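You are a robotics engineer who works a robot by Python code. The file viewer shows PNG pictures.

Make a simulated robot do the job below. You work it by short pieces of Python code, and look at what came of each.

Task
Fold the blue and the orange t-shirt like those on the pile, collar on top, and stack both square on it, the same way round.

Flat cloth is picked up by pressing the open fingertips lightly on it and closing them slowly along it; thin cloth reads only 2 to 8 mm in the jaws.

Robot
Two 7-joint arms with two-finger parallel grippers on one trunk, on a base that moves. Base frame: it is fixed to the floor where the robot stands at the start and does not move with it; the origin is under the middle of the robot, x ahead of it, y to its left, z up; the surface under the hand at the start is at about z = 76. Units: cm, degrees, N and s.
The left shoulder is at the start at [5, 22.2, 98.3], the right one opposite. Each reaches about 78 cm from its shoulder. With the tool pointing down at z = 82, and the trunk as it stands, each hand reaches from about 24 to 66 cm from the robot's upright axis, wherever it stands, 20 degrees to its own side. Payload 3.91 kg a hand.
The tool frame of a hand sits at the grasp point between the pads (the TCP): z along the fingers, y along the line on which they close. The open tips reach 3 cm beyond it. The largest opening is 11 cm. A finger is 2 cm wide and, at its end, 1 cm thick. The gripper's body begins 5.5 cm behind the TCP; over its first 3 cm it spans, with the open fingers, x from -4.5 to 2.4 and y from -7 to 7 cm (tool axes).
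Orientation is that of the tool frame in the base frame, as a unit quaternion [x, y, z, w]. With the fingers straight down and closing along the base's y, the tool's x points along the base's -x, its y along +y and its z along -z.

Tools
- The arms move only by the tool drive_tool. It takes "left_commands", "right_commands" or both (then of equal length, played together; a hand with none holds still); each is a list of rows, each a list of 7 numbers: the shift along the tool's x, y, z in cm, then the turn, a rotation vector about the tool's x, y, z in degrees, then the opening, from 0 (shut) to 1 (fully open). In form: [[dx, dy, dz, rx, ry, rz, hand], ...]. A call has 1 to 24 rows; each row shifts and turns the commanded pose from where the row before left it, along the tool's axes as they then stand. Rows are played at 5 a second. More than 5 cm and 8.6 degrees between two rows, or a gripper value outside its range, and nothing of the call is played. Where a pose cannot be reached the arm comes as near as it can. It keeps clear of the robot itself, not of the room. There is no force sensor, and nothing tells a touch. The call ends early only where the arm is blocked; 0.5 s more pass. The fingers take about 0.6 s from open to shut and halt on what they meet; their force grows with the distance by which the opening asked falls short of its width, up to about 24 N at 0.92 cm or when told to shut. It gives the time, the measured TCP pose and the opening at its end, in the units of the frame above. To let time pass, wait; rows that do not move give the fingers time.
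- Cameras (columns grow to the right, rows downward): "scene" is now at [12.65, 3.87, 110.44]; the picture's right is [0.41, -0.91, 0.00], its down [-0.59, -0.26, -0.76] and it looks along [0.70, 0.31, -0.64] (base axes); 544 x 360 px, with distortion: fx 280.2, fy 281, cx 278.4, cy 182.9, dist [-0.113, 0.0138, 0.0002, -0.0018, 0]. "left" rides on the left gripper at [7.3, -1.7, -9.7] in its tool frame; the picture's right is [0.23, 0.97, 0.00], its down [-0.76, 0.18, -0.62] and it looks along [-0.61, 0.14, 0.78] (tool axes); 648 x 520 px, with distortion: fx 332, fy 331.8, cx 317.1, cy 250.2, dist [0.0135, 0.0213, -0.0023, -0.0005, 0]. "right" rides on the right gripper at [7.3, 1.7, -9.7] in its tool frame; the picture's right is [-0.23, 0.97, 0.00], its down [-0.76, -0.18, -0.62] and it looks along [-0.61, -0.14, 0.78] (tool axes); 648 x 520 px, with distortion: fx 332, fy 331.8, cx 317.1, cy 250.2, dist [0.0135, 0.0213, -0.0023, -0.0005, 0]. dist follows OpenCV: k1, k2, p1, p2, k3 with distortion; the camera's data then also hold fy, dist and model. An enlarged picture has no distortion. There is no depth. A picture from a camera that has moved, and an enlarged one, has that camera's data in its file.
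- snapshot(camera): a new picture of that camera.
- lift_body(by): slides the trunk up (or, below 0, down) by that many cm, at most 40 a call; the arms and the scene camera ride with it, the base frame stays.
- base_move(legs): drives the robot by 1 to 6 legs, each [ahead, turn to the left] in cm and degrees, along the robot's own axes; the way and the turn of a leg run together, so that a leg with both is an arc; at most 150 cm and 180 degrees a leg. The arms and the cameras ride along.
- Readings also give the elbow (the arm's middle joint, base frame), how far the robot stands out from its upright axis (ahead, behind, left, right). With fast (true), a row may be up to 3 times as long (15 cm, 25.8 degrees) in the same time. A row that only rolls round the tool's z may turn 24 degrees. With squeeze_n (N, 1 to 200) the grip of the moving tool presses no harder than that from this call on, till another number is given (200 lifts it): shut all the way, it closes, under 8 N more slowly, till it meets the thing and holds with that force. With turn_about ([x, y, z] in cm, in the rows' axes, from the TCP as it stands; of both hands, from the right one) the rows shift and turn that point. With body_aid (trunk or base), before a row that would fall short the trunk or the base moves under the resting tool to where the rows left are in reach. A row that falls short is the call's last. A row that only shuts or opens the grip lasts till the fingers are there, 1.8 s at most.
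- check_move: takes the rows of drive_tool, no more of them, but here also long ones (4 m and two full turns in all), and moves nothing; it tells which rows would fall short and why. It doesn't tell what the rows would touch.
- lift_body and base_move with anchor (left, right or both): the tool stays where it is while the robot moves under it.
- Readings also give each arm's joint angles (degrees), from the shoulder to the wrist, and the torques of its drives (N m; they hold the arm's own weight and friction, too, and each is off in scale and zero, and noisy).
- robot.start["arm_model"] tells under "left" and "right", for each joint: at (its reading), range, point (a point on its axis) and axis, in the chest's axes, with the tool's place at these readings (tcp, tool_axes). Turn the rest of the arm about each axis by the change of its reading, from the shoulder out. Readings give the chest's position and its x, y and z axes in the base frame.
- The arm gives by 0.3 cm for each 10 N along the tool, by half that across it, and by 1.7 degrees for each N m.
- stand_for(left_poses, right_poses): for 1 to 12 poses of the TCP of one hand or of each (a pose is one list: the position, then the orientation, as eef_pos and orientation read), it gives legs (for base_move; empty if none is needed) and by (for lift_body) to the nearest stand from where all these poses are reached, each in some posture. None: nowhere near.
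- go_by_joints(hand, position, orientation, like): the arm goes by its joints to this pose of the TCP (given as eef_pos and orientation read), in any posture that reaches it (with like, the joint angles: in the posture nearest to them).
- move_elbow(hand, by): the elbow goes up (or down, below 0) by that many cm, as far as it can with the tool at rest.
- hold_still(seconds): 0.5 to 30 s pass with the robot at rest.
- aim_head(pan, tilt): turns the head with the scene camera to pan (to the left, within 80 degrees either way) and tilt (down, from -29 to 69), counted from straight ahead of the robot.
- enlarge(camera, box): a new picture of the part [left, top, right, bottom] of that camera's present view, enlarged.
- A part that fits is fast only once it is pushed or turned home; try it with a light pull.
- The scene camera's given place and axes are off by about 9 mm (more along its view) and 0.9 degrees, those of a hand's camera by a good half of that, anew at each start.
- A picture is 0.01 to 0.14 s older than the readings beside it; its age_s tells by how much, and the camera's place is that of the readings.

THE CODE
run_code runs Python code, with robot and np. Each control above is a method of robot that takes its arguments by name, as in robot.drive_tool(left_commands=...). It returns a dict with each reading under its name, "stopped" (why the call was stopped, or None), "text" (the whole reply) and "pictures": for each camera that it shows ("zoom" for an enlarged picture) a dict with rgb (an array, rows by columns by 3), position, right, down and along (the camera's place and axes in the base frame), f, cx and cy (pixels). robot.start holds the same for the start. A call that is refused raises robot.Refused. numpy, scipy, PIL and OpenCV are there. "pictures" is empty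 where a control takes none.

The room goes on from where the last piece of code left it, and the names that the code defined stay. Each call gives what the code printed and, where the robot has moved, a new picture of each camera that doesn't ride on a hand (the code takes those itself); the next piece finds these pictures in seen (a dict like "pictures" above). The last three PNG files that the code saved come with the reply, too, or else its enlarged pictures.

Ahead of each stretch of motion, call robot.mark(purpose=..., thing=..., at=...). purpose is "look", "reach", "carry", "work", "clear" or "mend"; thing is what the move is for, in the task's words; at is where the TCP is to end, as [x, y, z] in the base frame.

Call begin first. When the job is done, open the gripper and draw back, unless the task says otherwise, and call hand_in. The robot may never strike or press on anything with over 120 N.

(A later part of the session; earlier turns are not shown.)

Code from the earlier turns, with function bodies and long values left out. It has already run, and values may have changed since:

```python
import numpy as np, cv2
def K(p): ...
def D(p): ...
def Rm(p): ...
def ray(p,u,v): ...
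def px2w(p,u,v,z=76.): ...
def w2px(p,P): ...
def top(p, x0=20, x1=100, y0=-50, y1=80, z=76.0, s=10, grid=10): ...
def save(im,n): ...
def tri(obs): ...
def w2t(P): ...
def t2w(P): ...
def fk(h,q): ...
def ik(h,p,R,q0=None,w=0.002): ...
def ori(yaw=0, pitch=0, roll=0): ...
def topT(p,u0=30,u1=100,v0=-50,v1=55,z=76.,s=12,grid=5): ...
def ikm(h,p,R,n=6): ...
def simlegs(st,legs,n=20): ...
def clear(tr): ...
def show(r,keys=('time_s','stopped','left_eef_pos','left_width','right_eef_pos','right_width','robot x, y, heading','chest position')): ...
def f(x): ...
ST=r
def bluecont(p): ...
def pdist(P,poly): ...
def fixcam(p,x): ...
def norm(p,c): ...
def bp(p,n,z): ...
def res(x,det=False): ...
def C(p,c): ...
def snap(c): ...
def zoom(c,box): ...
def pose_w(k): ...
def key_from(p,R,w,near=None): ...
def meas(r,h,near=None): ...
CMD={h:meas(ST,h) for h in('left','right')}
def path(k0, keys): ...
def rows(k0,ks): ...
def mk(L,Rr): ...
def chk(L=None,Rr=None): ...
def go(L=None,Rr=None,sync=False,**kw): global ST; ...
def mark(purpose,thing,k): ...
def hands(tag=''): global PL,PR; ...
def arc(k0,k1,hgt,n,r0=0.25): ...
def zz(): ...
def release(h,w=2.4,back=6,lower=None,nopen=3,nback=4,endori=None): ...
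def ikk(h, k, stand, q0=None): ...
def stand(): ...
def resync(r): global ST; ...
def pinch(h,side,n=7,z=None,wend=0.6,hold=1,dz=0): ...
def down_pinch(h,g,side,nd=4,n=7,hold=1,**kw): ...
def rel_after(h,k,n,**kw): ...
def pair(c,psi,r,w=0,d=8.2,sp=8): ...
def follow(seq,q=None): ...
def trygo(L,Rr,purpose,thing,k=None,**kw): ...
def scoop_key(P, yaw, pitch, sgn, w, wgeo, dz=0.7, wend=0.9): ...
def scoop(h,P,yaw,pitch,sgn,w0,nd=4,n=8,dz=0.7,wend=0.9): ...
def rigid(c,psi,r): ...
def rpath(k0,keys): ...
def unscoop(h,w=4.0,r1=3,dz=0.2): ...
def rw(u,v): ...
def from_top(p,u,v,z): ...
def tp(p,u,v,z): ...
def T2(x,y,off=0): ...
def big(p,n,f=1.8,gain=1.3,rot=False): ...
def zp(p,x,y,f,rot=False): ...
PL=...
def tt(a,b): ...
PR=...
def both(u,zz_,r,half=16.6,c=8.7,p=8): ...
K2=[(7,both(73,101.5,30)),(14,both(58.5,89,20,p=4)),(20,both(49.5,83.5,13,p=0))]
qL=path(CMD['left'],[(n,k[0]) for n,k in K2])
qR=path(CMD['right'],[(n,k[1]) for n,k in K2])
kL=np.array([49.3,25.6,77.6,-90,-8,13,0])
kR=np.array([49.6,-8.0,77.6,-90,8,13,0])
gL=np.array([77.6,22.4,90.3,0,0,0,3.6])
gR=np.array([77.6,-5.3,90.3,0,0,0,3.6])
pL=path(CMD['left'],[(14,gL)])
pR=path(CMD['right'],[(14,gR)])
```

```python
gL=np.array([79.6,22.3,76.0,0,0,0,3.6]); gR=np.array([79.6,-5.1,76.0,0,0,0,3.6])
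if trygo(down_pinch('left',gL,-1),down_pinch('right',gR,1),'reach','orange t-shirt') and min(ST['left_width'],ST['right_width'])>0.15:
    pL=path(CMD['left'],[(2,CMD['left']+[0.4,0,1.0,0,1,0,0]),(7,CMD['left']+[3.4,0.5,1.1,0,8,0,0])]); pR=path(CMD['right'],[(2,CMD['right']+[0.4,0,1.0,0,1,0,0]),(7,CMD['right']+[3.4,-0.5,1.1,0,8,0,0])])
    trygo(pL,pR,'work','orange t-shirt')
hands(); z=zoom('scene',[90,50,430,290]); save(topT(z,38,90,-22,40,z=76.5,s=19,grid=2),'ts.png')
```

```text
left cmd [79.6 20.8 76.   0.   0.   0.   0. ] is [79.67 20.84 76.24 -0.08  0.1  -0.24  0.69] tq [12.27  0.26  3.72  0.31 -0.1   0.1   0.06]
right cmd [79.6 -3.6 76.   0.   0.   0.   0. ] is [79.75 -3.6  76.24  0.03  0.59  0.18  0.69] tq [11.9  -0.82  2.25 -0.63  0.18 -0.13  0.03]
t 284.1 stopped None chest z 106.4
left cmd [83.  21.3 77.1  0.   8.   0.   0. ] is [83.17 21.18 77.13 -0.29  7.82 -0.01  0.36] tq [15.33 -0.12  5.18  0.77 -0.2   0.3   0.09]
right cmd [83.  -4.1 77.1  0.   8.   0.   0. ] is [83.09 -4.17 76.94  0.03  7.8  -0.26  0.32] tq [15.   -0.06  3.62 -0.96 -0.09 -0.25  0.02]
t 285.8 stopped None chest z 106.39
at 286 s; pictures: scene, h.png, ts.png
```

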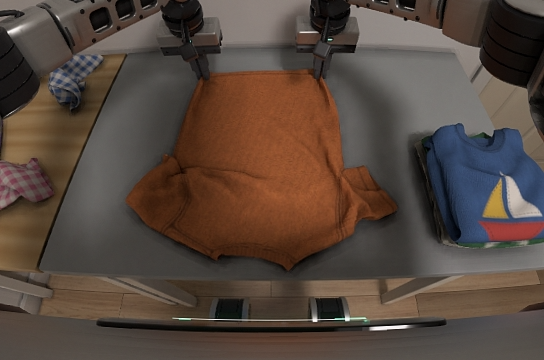

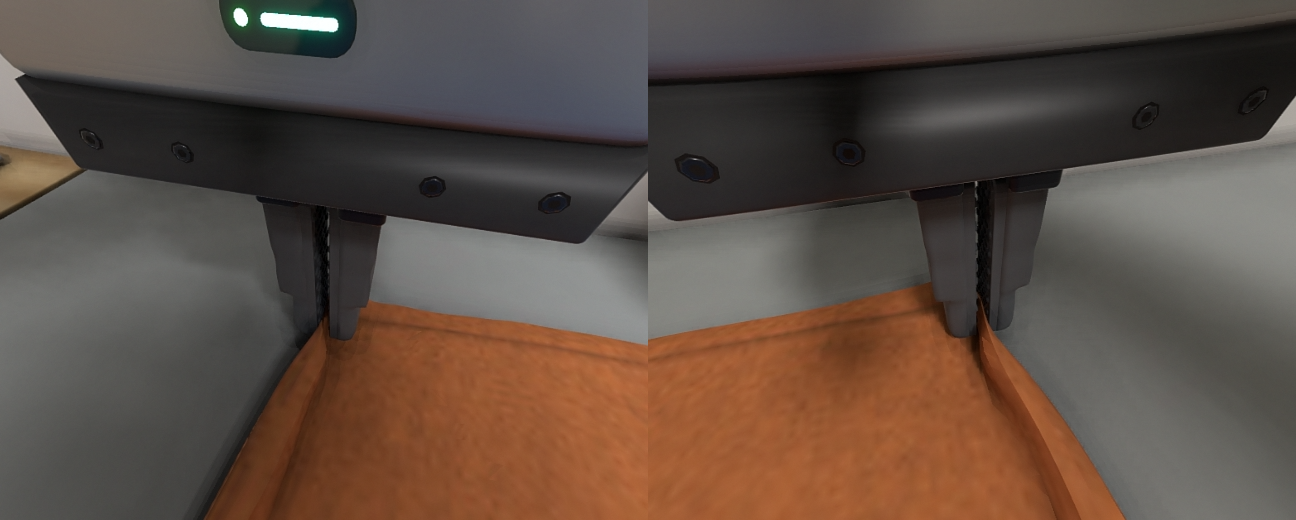

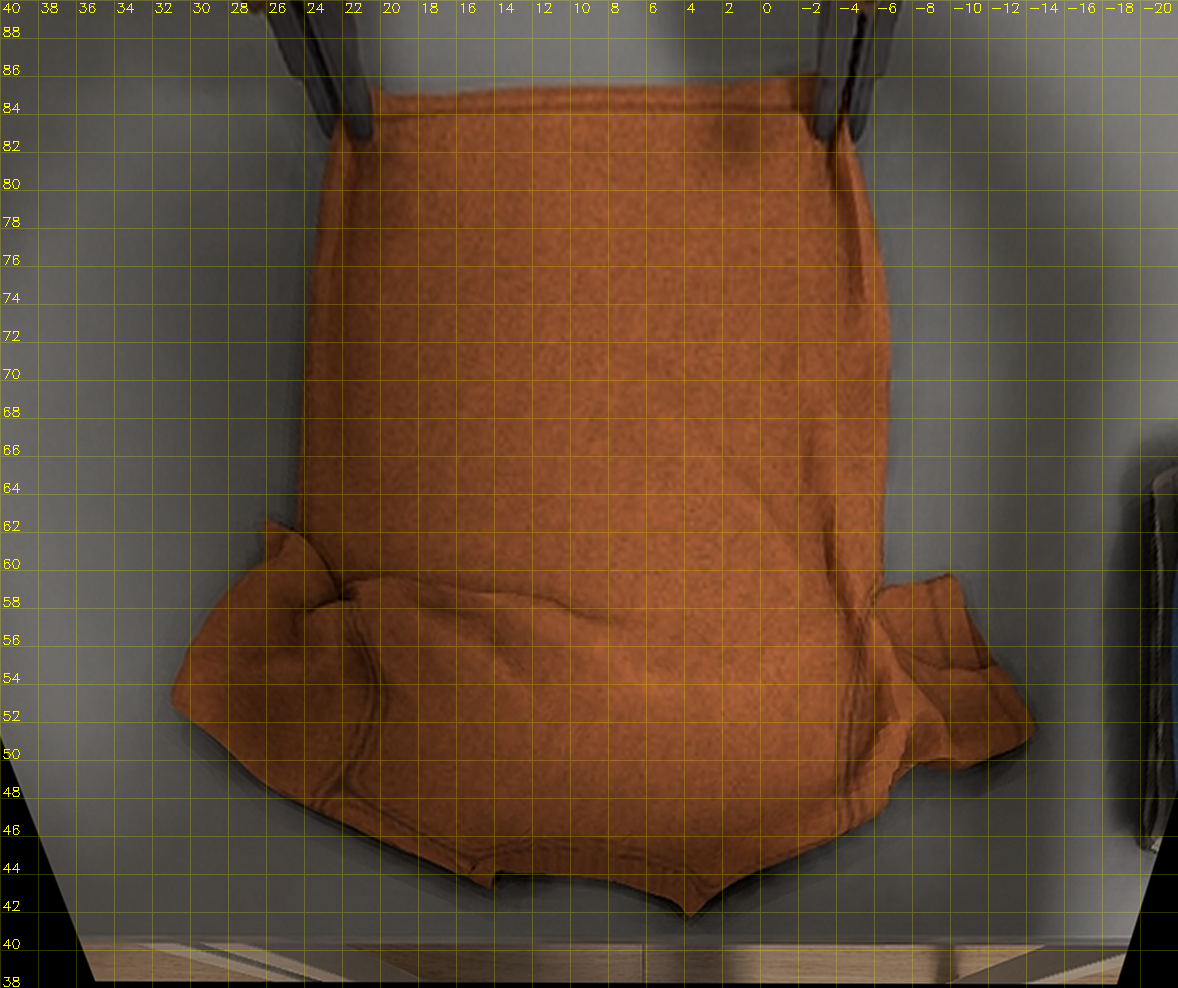

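```python
kL=CMD['left'].copy(); kR=CMD['right'].copy()
gL=np.array([82.0,-4.9,79.6,0,28,0,3.6]); gR=np.array([52.4,-12.6,80.0,0,0,0,3.6])
pL=path(kL,[(3,kL+[0,1.4,0,0,0,0,3.4]),(6,kL+[-1,1,5,0,3,0,3.6]),(14,[79.5,11,84,0,22,0,3.6]),(20,[81,-3,82,0,28,0,3.6]),(22,gL)])
pR=path(kR,[(3,kR+[0,-1.4,0,0,0,0,3.4]),(6,kR+[-2,-1.8,5,0,0,0,3.6]),(16,[56,-11.5,85,0,0,0,3.6]),(22,gR)])
if trygo(pL,pR,'reach','orange t-shirt',k=gR):
    hands(); save(np.hstack([topT(PL,72,90,-14,6,z=76.5,s=30,grid=2),topT(PR,44,62,-20,0,z=76.7,s=30,grid=2)]),'t.png')
```

```text
left cmd [82.  -4.9 79.6  0.  28.   0.   3.6] is [81.86 -5.06 79.44 -0.12 28.11  0.19  3.56] tq [14.17 -0.45  4.21  0.51 -0.51  0.33  0.1 ]
right cmd [ 52.4 -12.6  80.    0.    0.    0.    3.6] is [ 52.5  -12.74  79.87  -0.08   0.23  -0.02   3.58] tq [ 8.22 -1.16  3.98  0.02  0.06 -0.09  0.04]
t 290.7 stopped None chest z 106.36
at 291 s; pictures: scene, h.png, t.png
```

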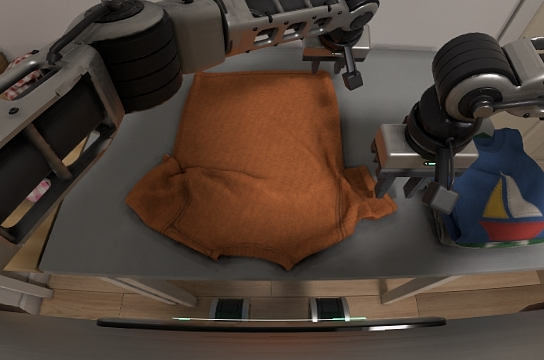

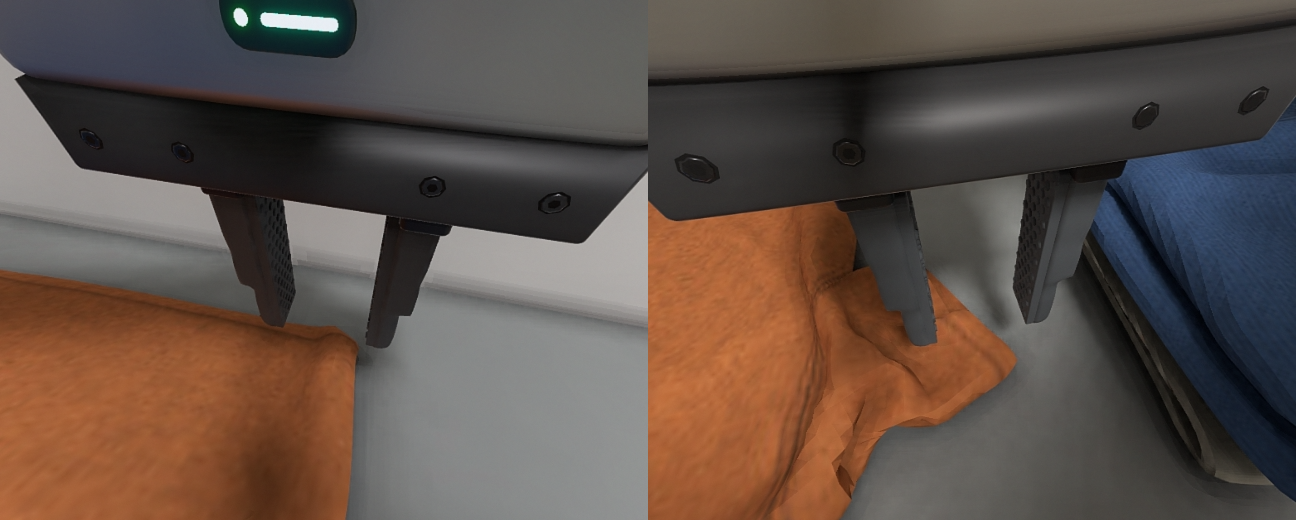

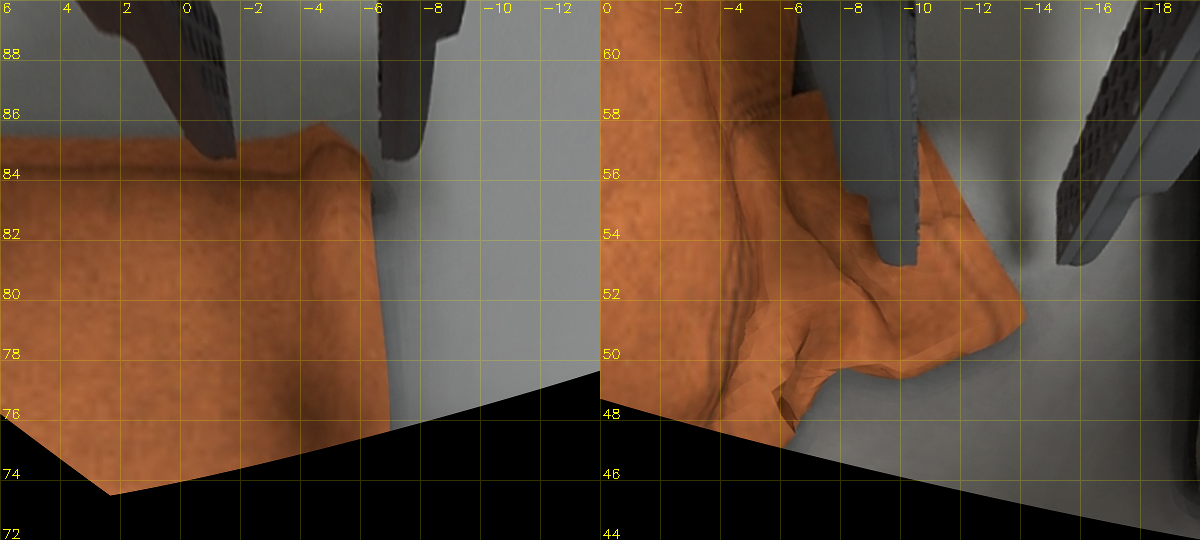

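```python
gL=np.array([83.2,-5.1,76.45,0,28,0,3.6]); gR=np.array([52.3,-12.2,76.05,0,0,0,3.6])
if trygo(down_pinch('left',gL,1),down_pinch('right',gR,1),'reach','orange t-shirt') and min(ST['left_width'],ST['right_width'])>0.15:
    pL=path(CMD['left'],[(6,CMD['left']+[0,-0.3,1.2,0,0,0,0])]); pR=path(CMD['right'],[(2,CMD['right']+[0,-0.6,1.5,0,0,0,0]),(6,CMD['right']+[0.2,-3.0,3.6,0,0,0,0])])
    trygo(pL,pR,'work','orange t-shirt')
hands(); z=zoom('scene',[90,50,430,290]); save(topT(z,38,90,-22,40,z=76.5,s=19,grid=2),'ts.png')
```

```text
left cmd [83.2  -3.6  76.45  0.   28.    0.    0.  ] is [83.08 -3.81 76.68  0.02 28.31 -0.21  0.55] tq [11.21 -0.75  2.97 -0.08  0.03 -0.14  0.08]
right cmd [ 52.3  -10.7   76.05   0.     0.     0.     0.  ] is [ 52.5  -10.78  76.26   0.03   0.11  -0.12   0.69] tq [ 7.24 -0.9   2.29 -0.07 -0.03 -0.17  0.03]
t 298.7 stopped None chest z 106.06
left cmd [83.2  -3.9  77.65  0.   28.    0.    0.  ] is [83.27 -3.95 77.7   0.05 28.09 -0.09  0.31] tq [14.56 -0.8   4.17  0.59 -0.37  0.27  0.06]
right cmd [ 52.5  -13.7   79.65   0.     0.     0.     0.  ] is [ 52.61 -13.76  79.67   0.03  -0.01  -0.11   0.29] tq [ 8.54 -0.68  3.94  0.11 -0.02  0.05  0.08]
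t 300.4 stopped None chest z 106.11
at 300 s; pictures: scene, h.png, ts.png
```

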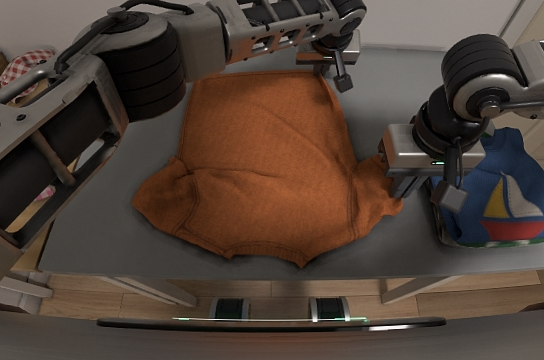

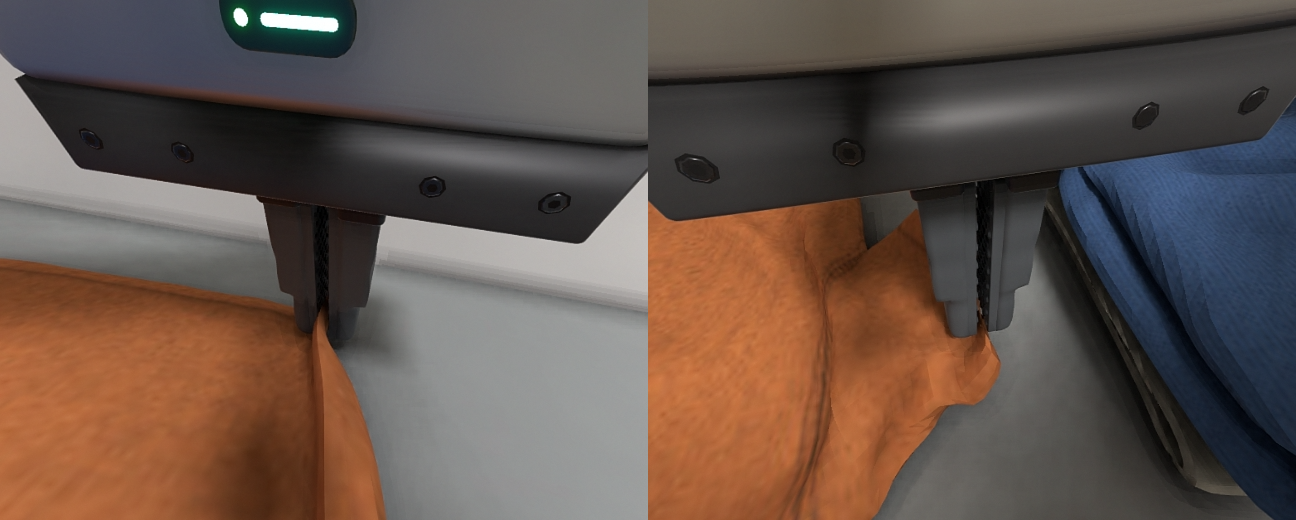

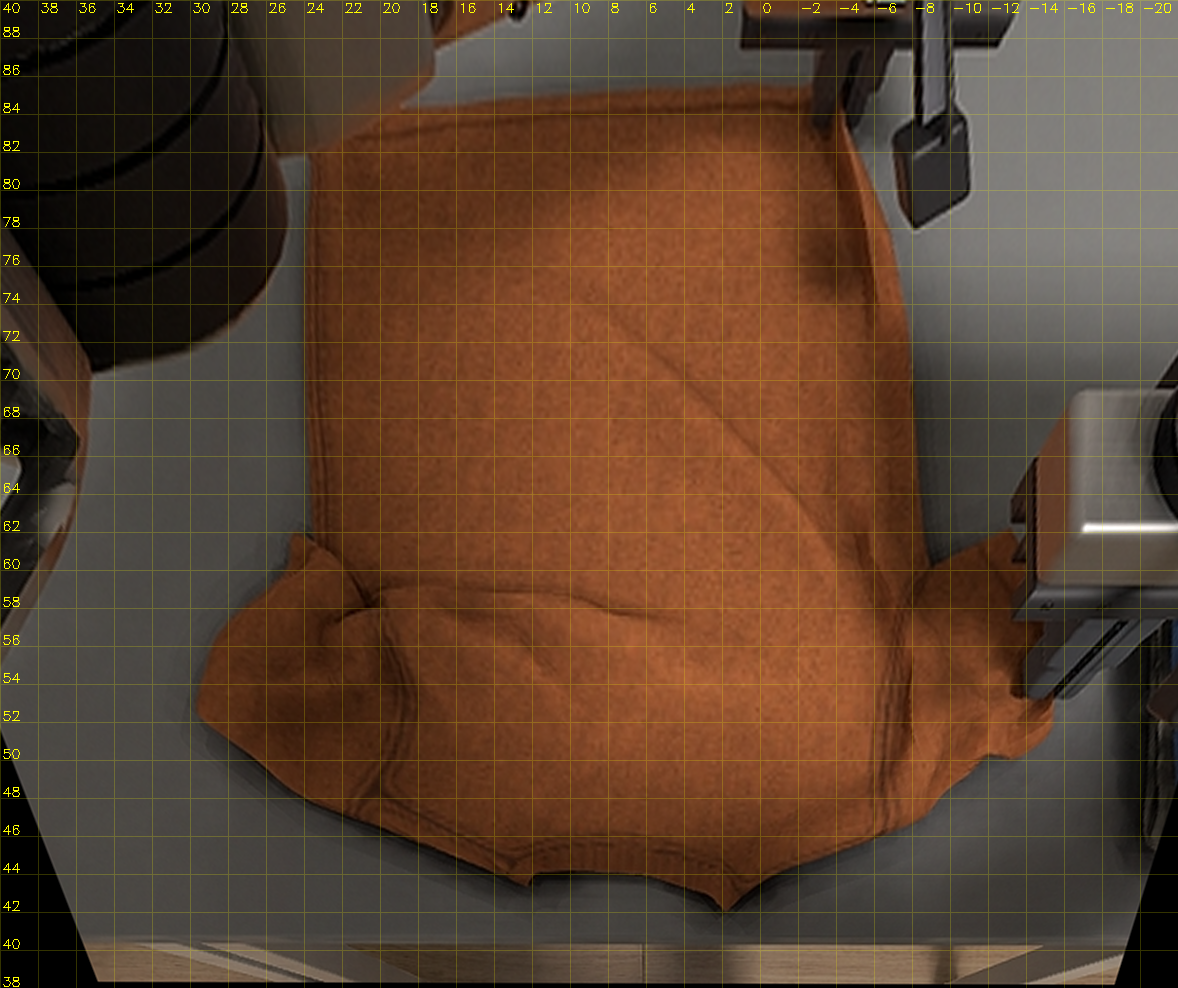

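```python
eL=np.array([83.2,3.6,77.6,0,20,-35,0]); eR=np.array([52.0,10.4,78.0,0,0,-28,0])
pL=arc(CMD['left'],eL,2.7,15)
pR=path(CMD['right'],[(4,[52.5,-9.5,85,0,0,0,0]),(7,[52.3,-2.5,87.2,0,0,-5,0]),(11,[52.1,6.3,84.5,0,0,-17,0]),(15,eR)])
if trygo(pL,pR,'work','orange t-shirt',k=eR):
    hands(); s=snap('scene'); save(topT(s,38,90,-22,40,z=76.8,s=19,grid=2),'ts.png')
```

```text
left cmd [ 83.2   3.6  77.6   0.   20.  -35.    0. ] is [ 83.21   3.58  77.4   -0.2   20.21 -35.05   0.31] tq [13.87  0.1   5.76  2.72  0.07  0.82  0.11]
right cmd [ 52.   10.4  78.    0.    0.  -28.    0. ] is [ 52.08  10.4   77.89   0.12   0.27 -27.9    0.33] tq [10.38  1.07  4.64 -1.05  0.04  0.3   0.03]
t 303.8 stopped None chest z 106.26
at 304 s; pictures: scene, h.png, ts.png
```

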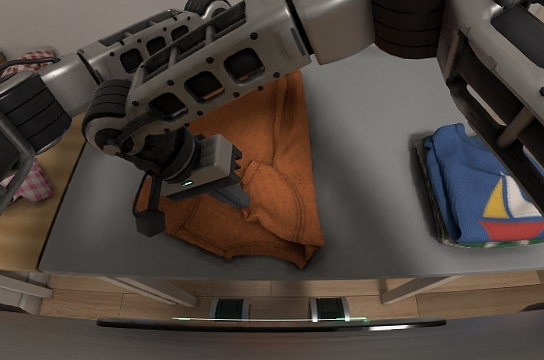

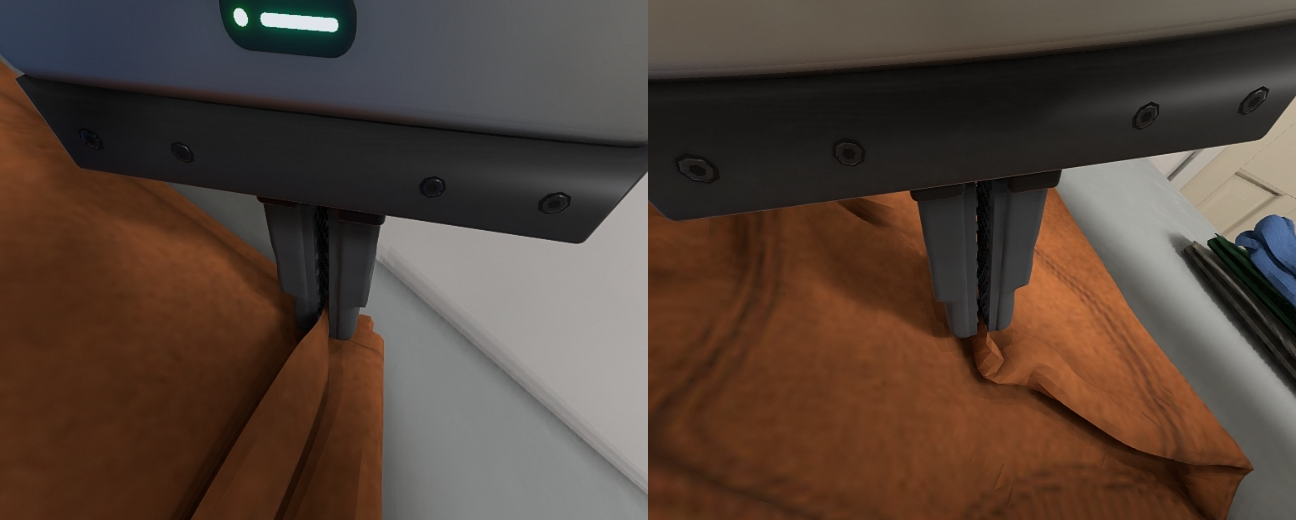

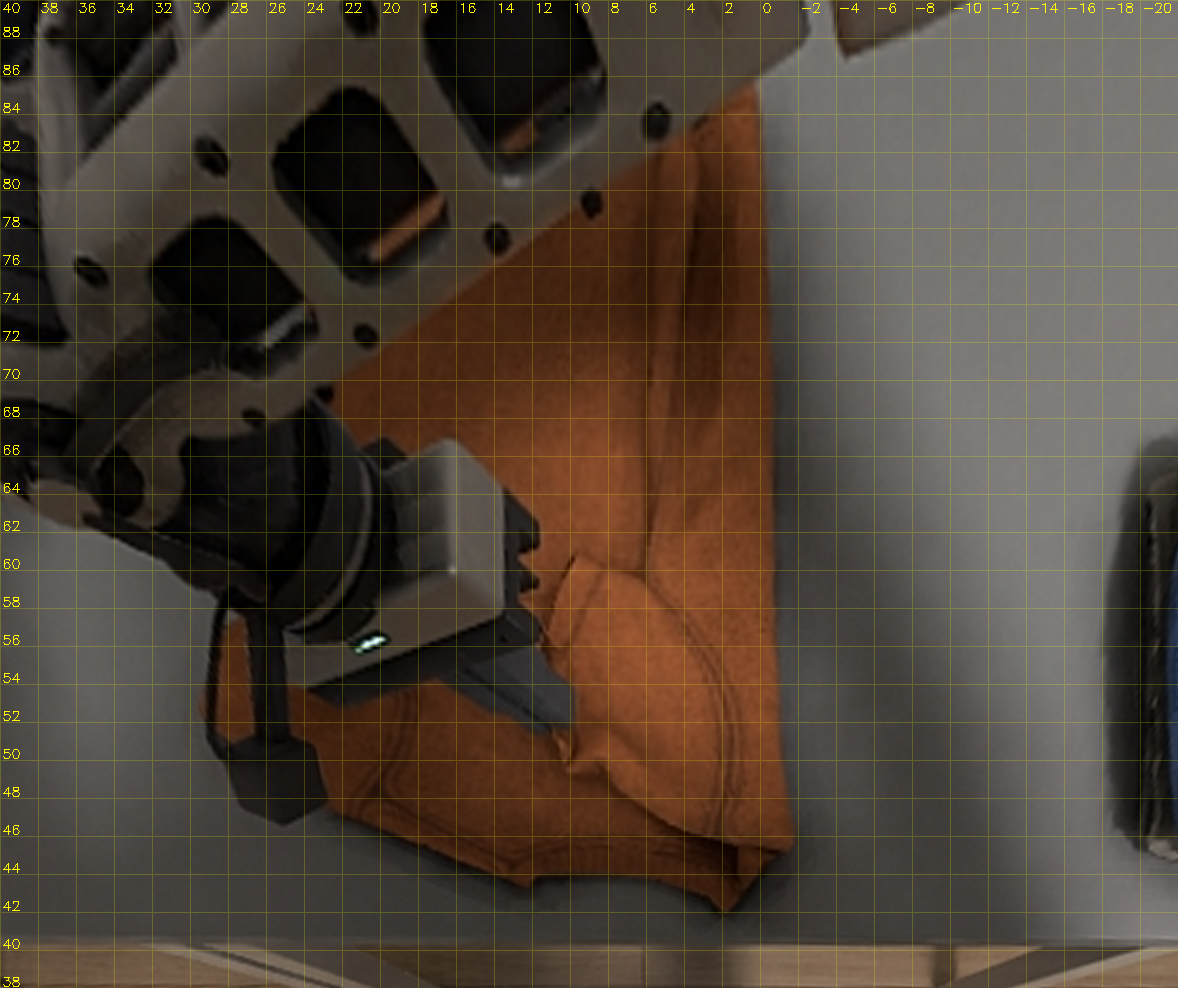

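```python
import inspect
print(CMD, stand())
```

```text
{'left': array([ 83.2,   3.6,  77.6,   0. ,  20. , -35. ,   0. ]), 'right': array([ 52. ,  10.4,  78. ,   0. ,   0. , -28. ,   0. ])} [ 21.93   4.9    0.05 106.26]
at 304 s; pictures: none, as the robot has not moved
```

```python
S=snap('scene'); hands(); save(big(S['rgb'],2) if False else cv2.resize(S['rgb'],None,fx=2,fy=2,interpolation=cv2.INTER_CUBIC),'s.png')
save(topT(S,35,95,-45,45,76.5,10),'t.png')
```

```text
at 304 s; pictures: h.png, s.png, t.png
```

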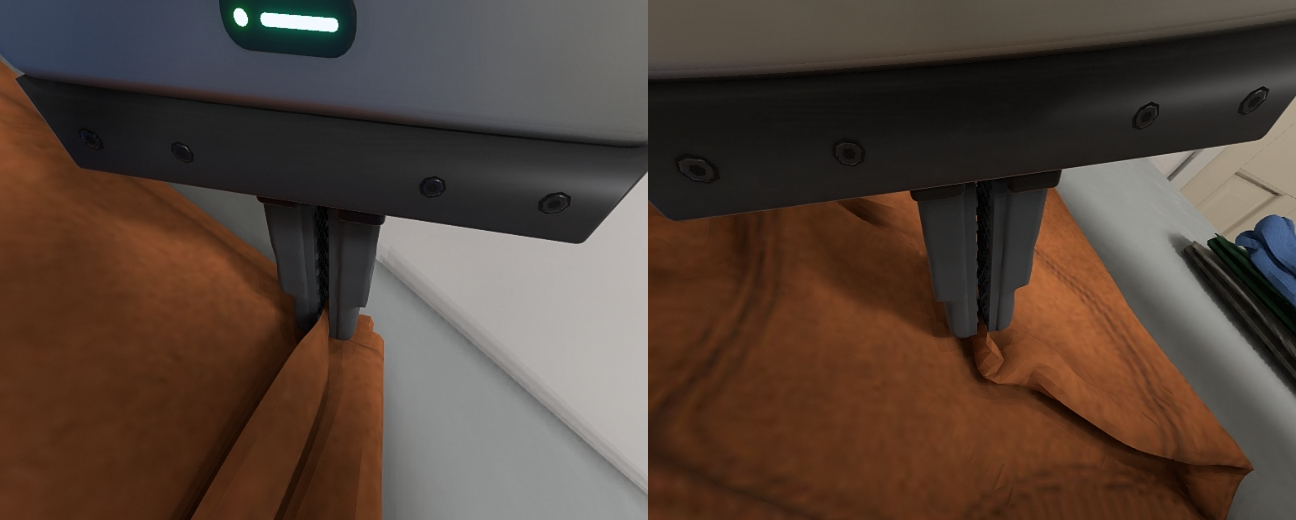

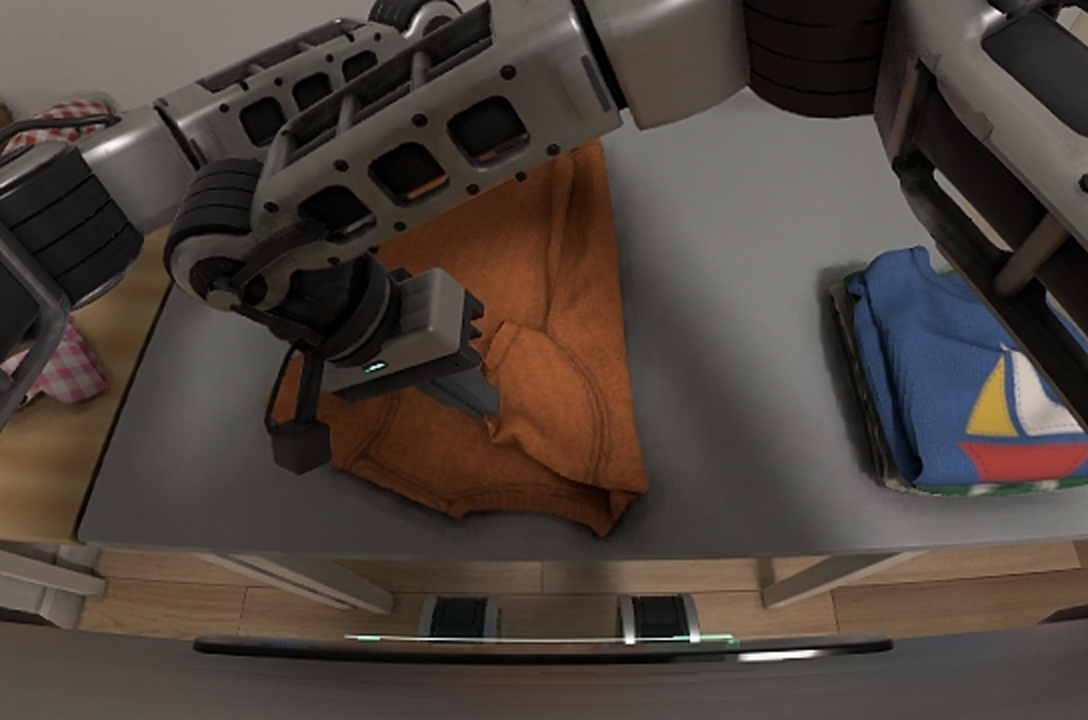

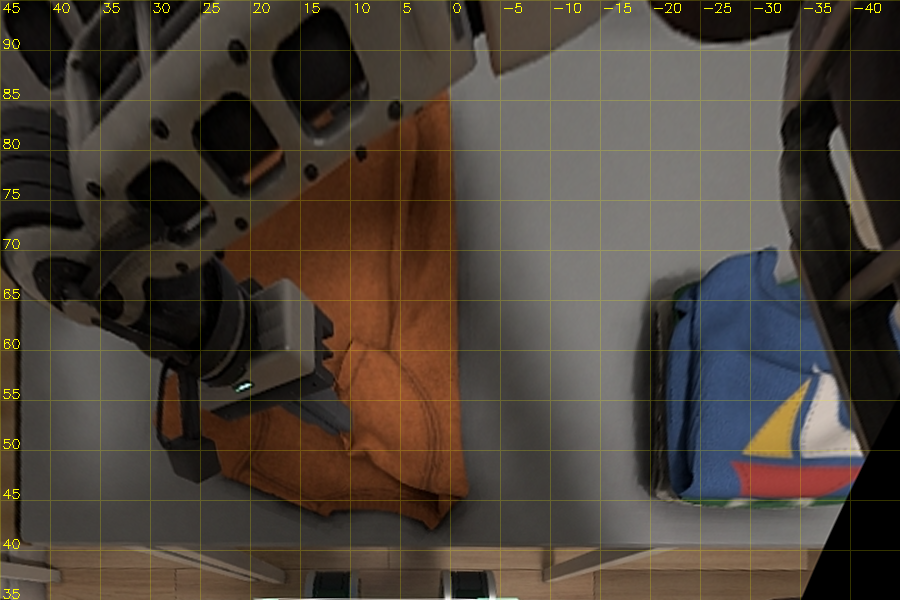

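```python
L=path(CMD['left'],release('left',endori=[0,20,-20],back=7,nback=5))
Rr=path(CMD['right'],release('right',endori=[0,3,-12],back=7,nback=5))
print(np.array(L).round(1)); print(np.array(Rr).round(1))
if trygo(L,Rr,'clear','orange t-shirt, right flap'):
    hands(); S=snap('scene'); save(topT(S,35,95,-45,45,76.5,10),'t.png')
```

```text
[[ 83.2   3.4  77.7   0.   20.  -35.    0.8]
 [ 83.2   3.1  77.8   0.   20.  -35.    1.9]
 [ 83.2   2.9  78.1   0.   20.  -35.    2.4]
 [ 83.    3.3  78.7   0.   20.  -33.6   2.4]
 [ 82.4   4.2  80.    0.   20.  -30.2   2.4]
 [ 81.8   5.2  81.4   0.   20.  -25.9   2.4]
 [ 81.1   6.2  82.7   0.   20.  -22.1   2.4]
 [ 80.8   6.7  83.4   0.   20.  -20.    2.4]]
[[ 52.   10.2  78.1   0.    0.  -28.    0.8]
 [ 52.    9.9  78.2   0.    0.  -28.    1.9]
 [ 52.    9.7  78.4   0.    0.  -28.    2.4]
 [ 52.   10.   79.1   0.    0.3 -26.5   2.4]
 [ 52.   10.8  80.5   0.    1.  -22.8   2.4]
 [ 52.   11.7  82.2   0.    1.8 -18.3   2.4]
 [ 52.   12.5  83.7   0.    2.6 -14.3   2.4]
 [ 52.   13.   84.6   0.    3.  -12.    2.4]]
left cmd [ 80.81   6.72  83.45   0.    20.   -20.     2.4 ] is [ 80.8    6.73  83.4    0.1   20.04 -19.74   2.41] tq [14.12 -0.54  7.03  0.62 -0.05  0.58  0.02]
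right cmd [ 52.    12.98  84.56   0.     3.   -12.     2.4 ] is [ 51.88  13.02  84.29   0.     3.   -11.98   2.41] tq [10.61  1.85  5.2  -1.39  0.1   0.28  0.  ]
t 305.9 stopped None chest z 106.27
at 306 s; pictures: scene, h.png, t.png
```

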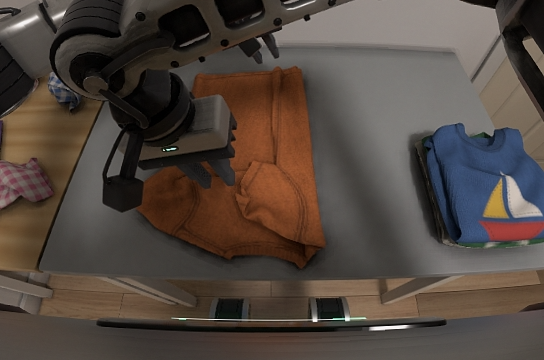

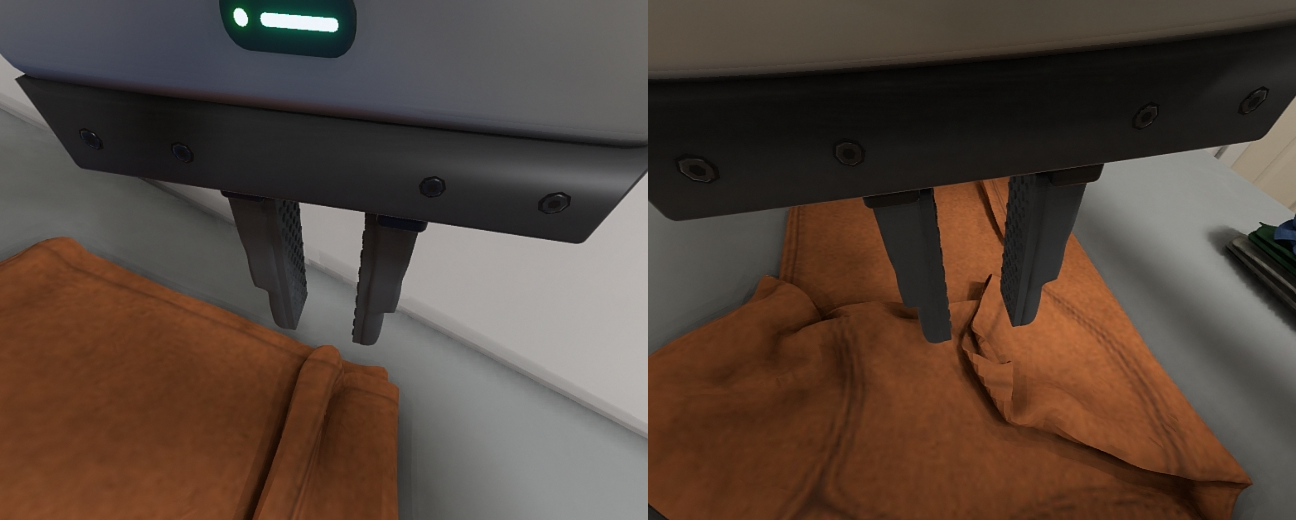

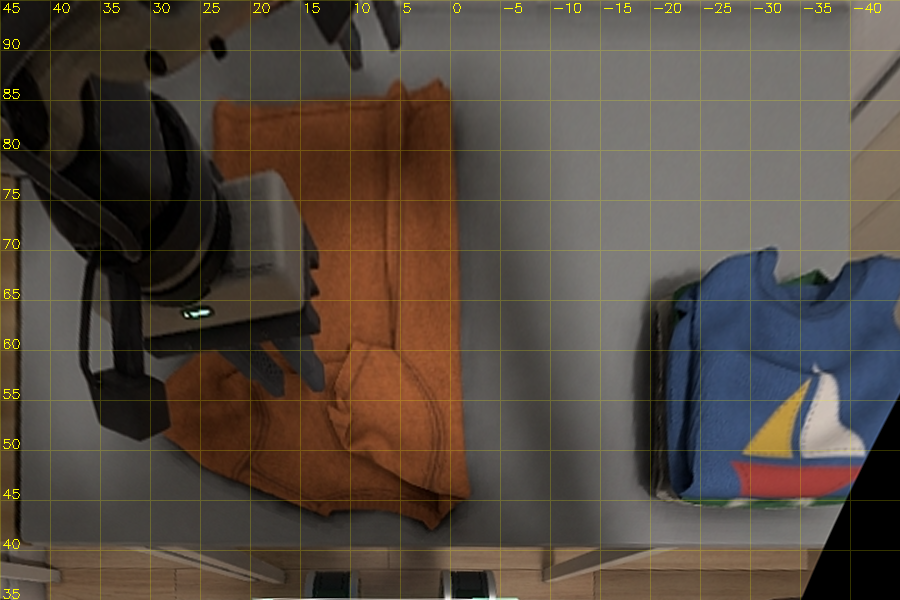

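```python
Z1=zoom('scene',[170,45,330,170]); Z2=zoom('left',[200,90,480,260]); Z3=zoom('right',[380,60,648,290])
save(Z1['rgb'],'a.png'); save(Z2['rgb'][::-1,::-1],'b.png'); save(Z3['rgb'][::-1,::-1],'c.png')
print(Z1['rgb'].shape,Z2['rgb'].shape,Z3['rgb'].shape)
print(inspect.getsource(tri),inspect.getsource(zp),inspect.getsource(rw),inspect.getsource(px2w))
```

```text
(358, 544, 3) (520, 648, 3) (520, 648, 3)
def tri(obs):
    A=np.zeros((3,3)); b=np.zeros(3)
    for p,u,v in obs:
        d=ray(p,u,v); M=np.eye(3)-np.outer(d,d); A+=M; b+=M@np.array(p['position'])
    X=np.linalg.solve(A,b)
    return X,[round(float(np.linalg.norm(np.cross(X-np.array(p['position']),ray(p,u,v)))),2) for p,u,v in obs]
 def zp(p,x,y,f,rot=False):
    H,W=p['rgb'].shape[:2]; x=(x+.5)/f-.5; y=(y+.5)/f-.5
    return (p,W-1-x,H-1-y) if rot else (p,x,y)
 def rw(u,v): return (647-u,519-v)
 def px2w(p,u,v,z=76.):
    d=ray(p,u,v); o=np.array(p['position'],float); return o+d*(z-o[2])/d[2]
at 306 s; pictures: a.png, b.png, c.png
```

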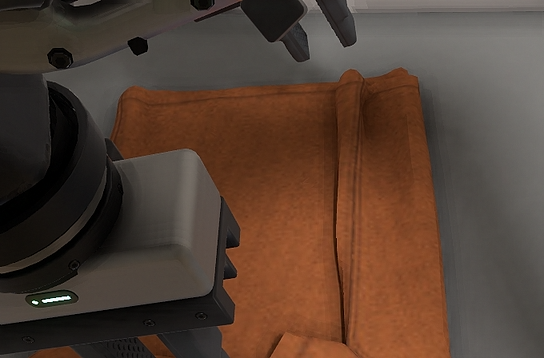

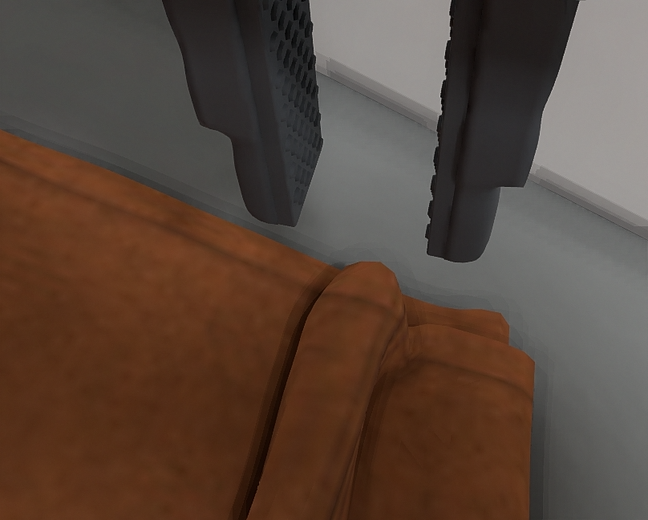

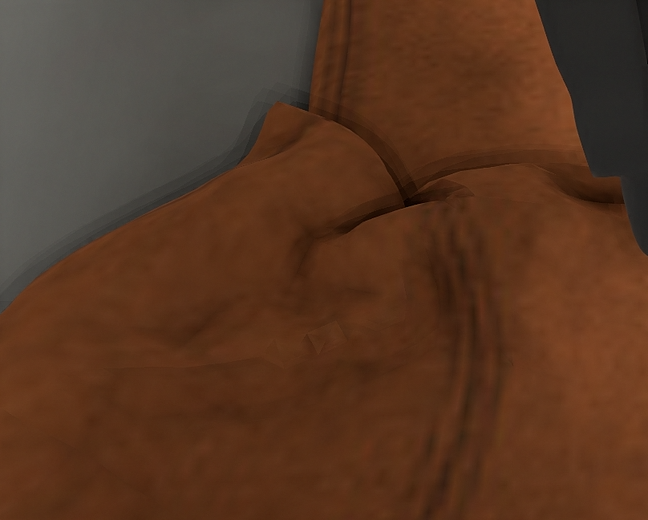

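```python
for st in [(21.9,4.9,0,106.3),(23.4,5.05,12,106.3),(22.5,5.0,10,106.3),(21.9,4.9,12,106.3)]:
    print(st)
    for h,k in [('right',[83,22.2,76.45,0,27,0]),('right',[83,22.2,76.45,0,22,0]),('right',[83,17.5,80.5,0,24,12]),('right',[83.2,14,77.6,0,20,35]),('left',[52.5,28,76.2,0,0,0]),('left',[52,16,88,0,0,8]),('left',[52,3,78,0,0,28])]:
        print('  ',h,k,ikk(h,k,st))
print(ST['left_elbow'] if 'left_elbow' in ST else [k for k in ST.keys()])
```

```text
(21.9, 4.9, 0, 106.3)
   right [83, 22.2, 76.45, 0, 27, 0] (array([  76.58,  -23.  ,  -90.09,   31.77, -125.19,   61.96, -118.06]), np.float64(3.326011280357565))
   right [83, 22.2, 76.45, 0, 22, 0] (array([  77.76,  -23.  ,  -90.08,   29.8 , -118.96,   62.69, -121.87]), np.float64(4.048318157848081))
   right [83, 17.5, 80.5, 0, 24, 12] (array([  89.49,  -14.8 , -108.02,   38.81,  -90.68,   55.31, -119.33]), np.float64(0.002977748351974099))
   right [83.2, 14, 77.6, 0, 20, 35] (array([  79.6 ,    5.58,  -96.5 ,   54.89,  -86.89,   38.75, -127.4 ]), np.float64(0.0020851378974145406))
   left [52.5, 28, 76.2, 0, 0, 0] (array([ 75.16,  66.63, -93.  , 133.35,  74.19, -82.08,  67.98]), np.float64(0.0010210318814048145))
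   left [52, 16, 88, 0, 0, 8] (array([ 97.12,  33.3 , -89.23, 128.53,  98.31, -97.91,  95.31]), np.float64(0.0009842395684344241))
   left [52, 3, 78, 0, 0, 28] (array([  84.73,   -8.7 , -102.23,   92.07,   90.05, -106.23,  102.14]), np.float64(0.0009033542076359839))
(23.4, 5.05, 12, 106.3)
   right [83, 22.2, 76.45, 0, 27, 0] (array([  88.8 ,  -12.74, -117.78,   42.15,  -97.32,   61.33, -104.86]), np.float64(0.002243189781800099))
   right [83, 22.2, 76.45, 0, 22, 0] (array([  86.87,  -14.75, -114.5 ,   33.72,  -92.4 ,   64.18, -113.96]), np.float64(0.0037714509000249022))
   right [83, 17.5, 80.5, 0, 24, 12] (array([  95.09,    8.23, -111.38,   68.37,  -99.66,   55.23,  -98.16]), np.float64(0.0006680149152158236))
   right [83.2, 14, 77.6, 0, 20, 35] (array([  84.41,   27.43, -104.09,   78.81,  -99.48,   33.48, -104.46]), np.float64(0.001160181514863403))
   left [52.5, 28, 76.2, 0, 0, 0] (array([ 78.31,  50.26, -94.81, 126.48,  75.7 , -83.46,  65.35]), np.float64(0.0008106841801711006))
   left [52, 16, 88, 0, 0, 8] (array([ 97.3 ,  19.71, -89.32, 121.31,  97.44, -97.11,  89.58]), np.float64(0.0008476038214679745))
   left [52, 3, 78, 0, 0, 28] (array([  83.57,  -21.35, -102.38,   84.59,   87.37, -107.39,   95.21]), np.float64(0.0008876378680108056))
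(22.5, 5.0, 10, 106.3)
   right [83, 22.2, 76.45, 0, 27, 0] (array([  86.01,  -18.53, -117.14,   31.02,  -95.27,   61.01, -112.33]), np.float64(0.004341152616223726))
   right [83, 22.2, 76.45, 0, 22, 0] (array([  80.93,  -23.  , -100.96,   16.3 , -103.44,   66.2 , -124.97]), np.float64(0.08512578182366244))
   right [83, 17.5, 80.5, 0, 24, 12] (array([  93.93,    4.18, -110.65,   62.13,  -97.41,   54.91, -102.92]), np.float64(0.0008667367490007615))
   right [83.2, 14, 77.6, 0, 20, 35] (array([  83.25,   23.34, -102.28,   73.25,  -95.42,   34.35, -110.52]), np.float64(0.0012689849083610159))
   left [52.5, 28, 76.2, 0, 0, 0] (array([ 78.05,  52.23, -94.37, 126.24,  75.84, -83.29,  65.12]), np.float64(0.0008184667139211222))
   left [52, 16, 88, 0, 0, 8] (array([ 97.05,  21.82, -89.3 , 121.17,  97.22, -97.45,  89.35]), np.float64(0.0008434778873718607))
   left [52, 3, 78, 0, 0, 28] (array([  83.65,  -19.21, -102.11,   84.56,   87.28, -107.4 ,   95.02]), np.float64(0.0008713445915001943))
(21.9, 4.9, 12, 106.3)
   right [83, 22.2, 76.45, 0, 27, 0] (array([  86.62,  -15.54, -117.19,   33.22,  -95.56,   60.95, -111.1 ]), np.float64(0.0037405855356336323))
   right [83, 22.2, 76.45, 0, 22, 0] (array([  83.7 ,  -20.13, -113.55,   19.42,  -90.41,   64.3 , -123.02]), np.float64(0.010844775539241116))
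   right [83, 17.5, 80.5, 0, 24, 12] (array([  94.13,    6.72, -110.91,   63.1 ,  -97.67,   54.87, -102.43]), np.float64(0.0008255784196333228))
   right [83.2, 14, 77.6, 0, 20, 35] (array([  83.42,   25.79, -102.48,   73.96,  -95.5 ,   34.09, -110.14]), np.float64(0.0012704272384413153))
   left [52.5, 28, 76.2, 0, 0, 0] (array([ 78.66,  48.93, -94.42, 123.16,  76.59, -83.32,  63.3 ]), np.float64(0.000749468902196969))
   left [52, 16, 88, 0, 0, 8] (array([ 96.72,  19.69, -89.18, 118.34,  96.56, -97.7 ,  86.64]), np.float64(0.0007880059712047497))
   left [52, 3, 78, 0, 0, 28] (array([  83.35,  -21.03, -101.99,   81.96,   86.13, -107.66,   92.14]), np.float64(0.0008623047375894711))
[48.94, 43.95, 101.77]
at 306 s; pictures: none, as the robot has not moved
```

```python
mark('reach','orange t-shirt, left sleeve and hem corner',[52.5,28,76.2,0,0,0,3.5])
resync(robot.base_move(legs=[[1.5,11.5]]))
hands(); S=snap('scene'); save(topT(S,35,95,-25,45,76.5,12),'t.png')
```

```text
None t 307.3 stand [ 23.46   5.11  11.56 106.31] {'left': array([ 80.8 ,  18.59,  83.4 ,  11.67,  19.9 , -20.11,   2.4 ]), 'right': array([ 51.28,  19.  ,  84.39,  11.99,   2.93, -12.1 ,   2.4 ])}
at 307 s; pictures: scene, h.png, t.png
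```

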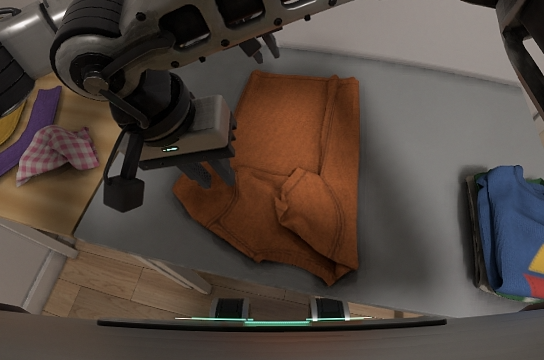

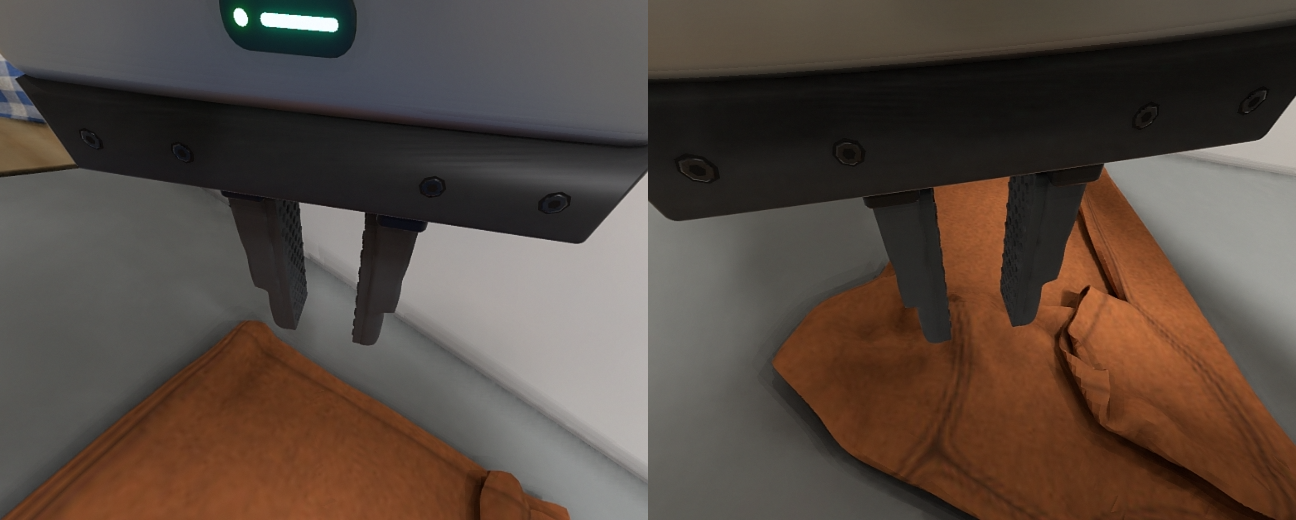

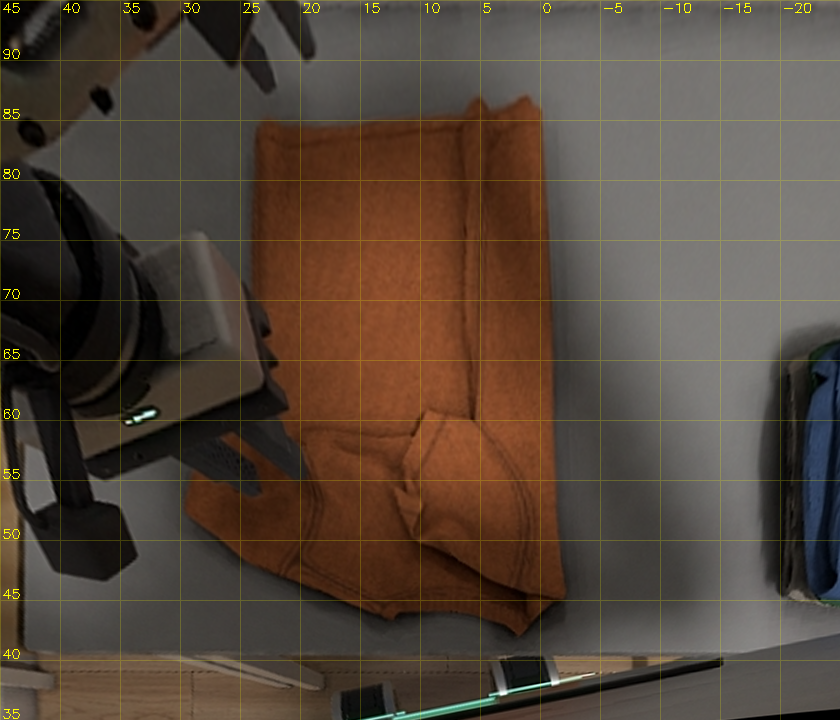

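```python
print('hem corner L cam', [w2t(px2w(PL,*rw(x,y),76.5)).round(1) for x,y in [(243,321),(262,322),(200,355),(100,435),(10,510),(480,470)]])
print('sleeve R cam', [w2t(px2w(PR,*rw(x-648,y),76.6)).round(1) for x,y in [(774,362),(810,315),(850,290),(885,275),(850,450),(905,478),(1000,518)]])
save(np.hstack([topT(PL,70,92,12,32,76.5,25,2),topT(PR,42,64,14,34,76.6,25,2)]),'a.png')
Z=zoom('right',[330,50,560,260]); save(Z['rgb'][::-1,::-1],'b.png')
Z=zoom('scene',[160,140,290,270]); save(Z['rgb'],'c.png')
```

```text
hem corner L cam [array([83.8, 23.5, 76.5]), array([84.7, 22.5, 76.5]), array([80. , 23.6, 76.5]), array([74.4, 23.8, 76.5]), array([71.5, 23.9, 76.5]), array([85.1,  6. , 76.5])]
sleeve R cam [array([52.4, 29.3, 76.6]), array([55.7, 28.5, 76.6]), array([58.1, 26.6, 76.6]), array([59.8, 24.6, 76.6]), array([48.1, 24.2, 76.6]), array([47. , 21.4, 76.6]), array([45.5, 16.8, 76.6])]
at 307 s; pictures: a.png, b.png, c.png
```

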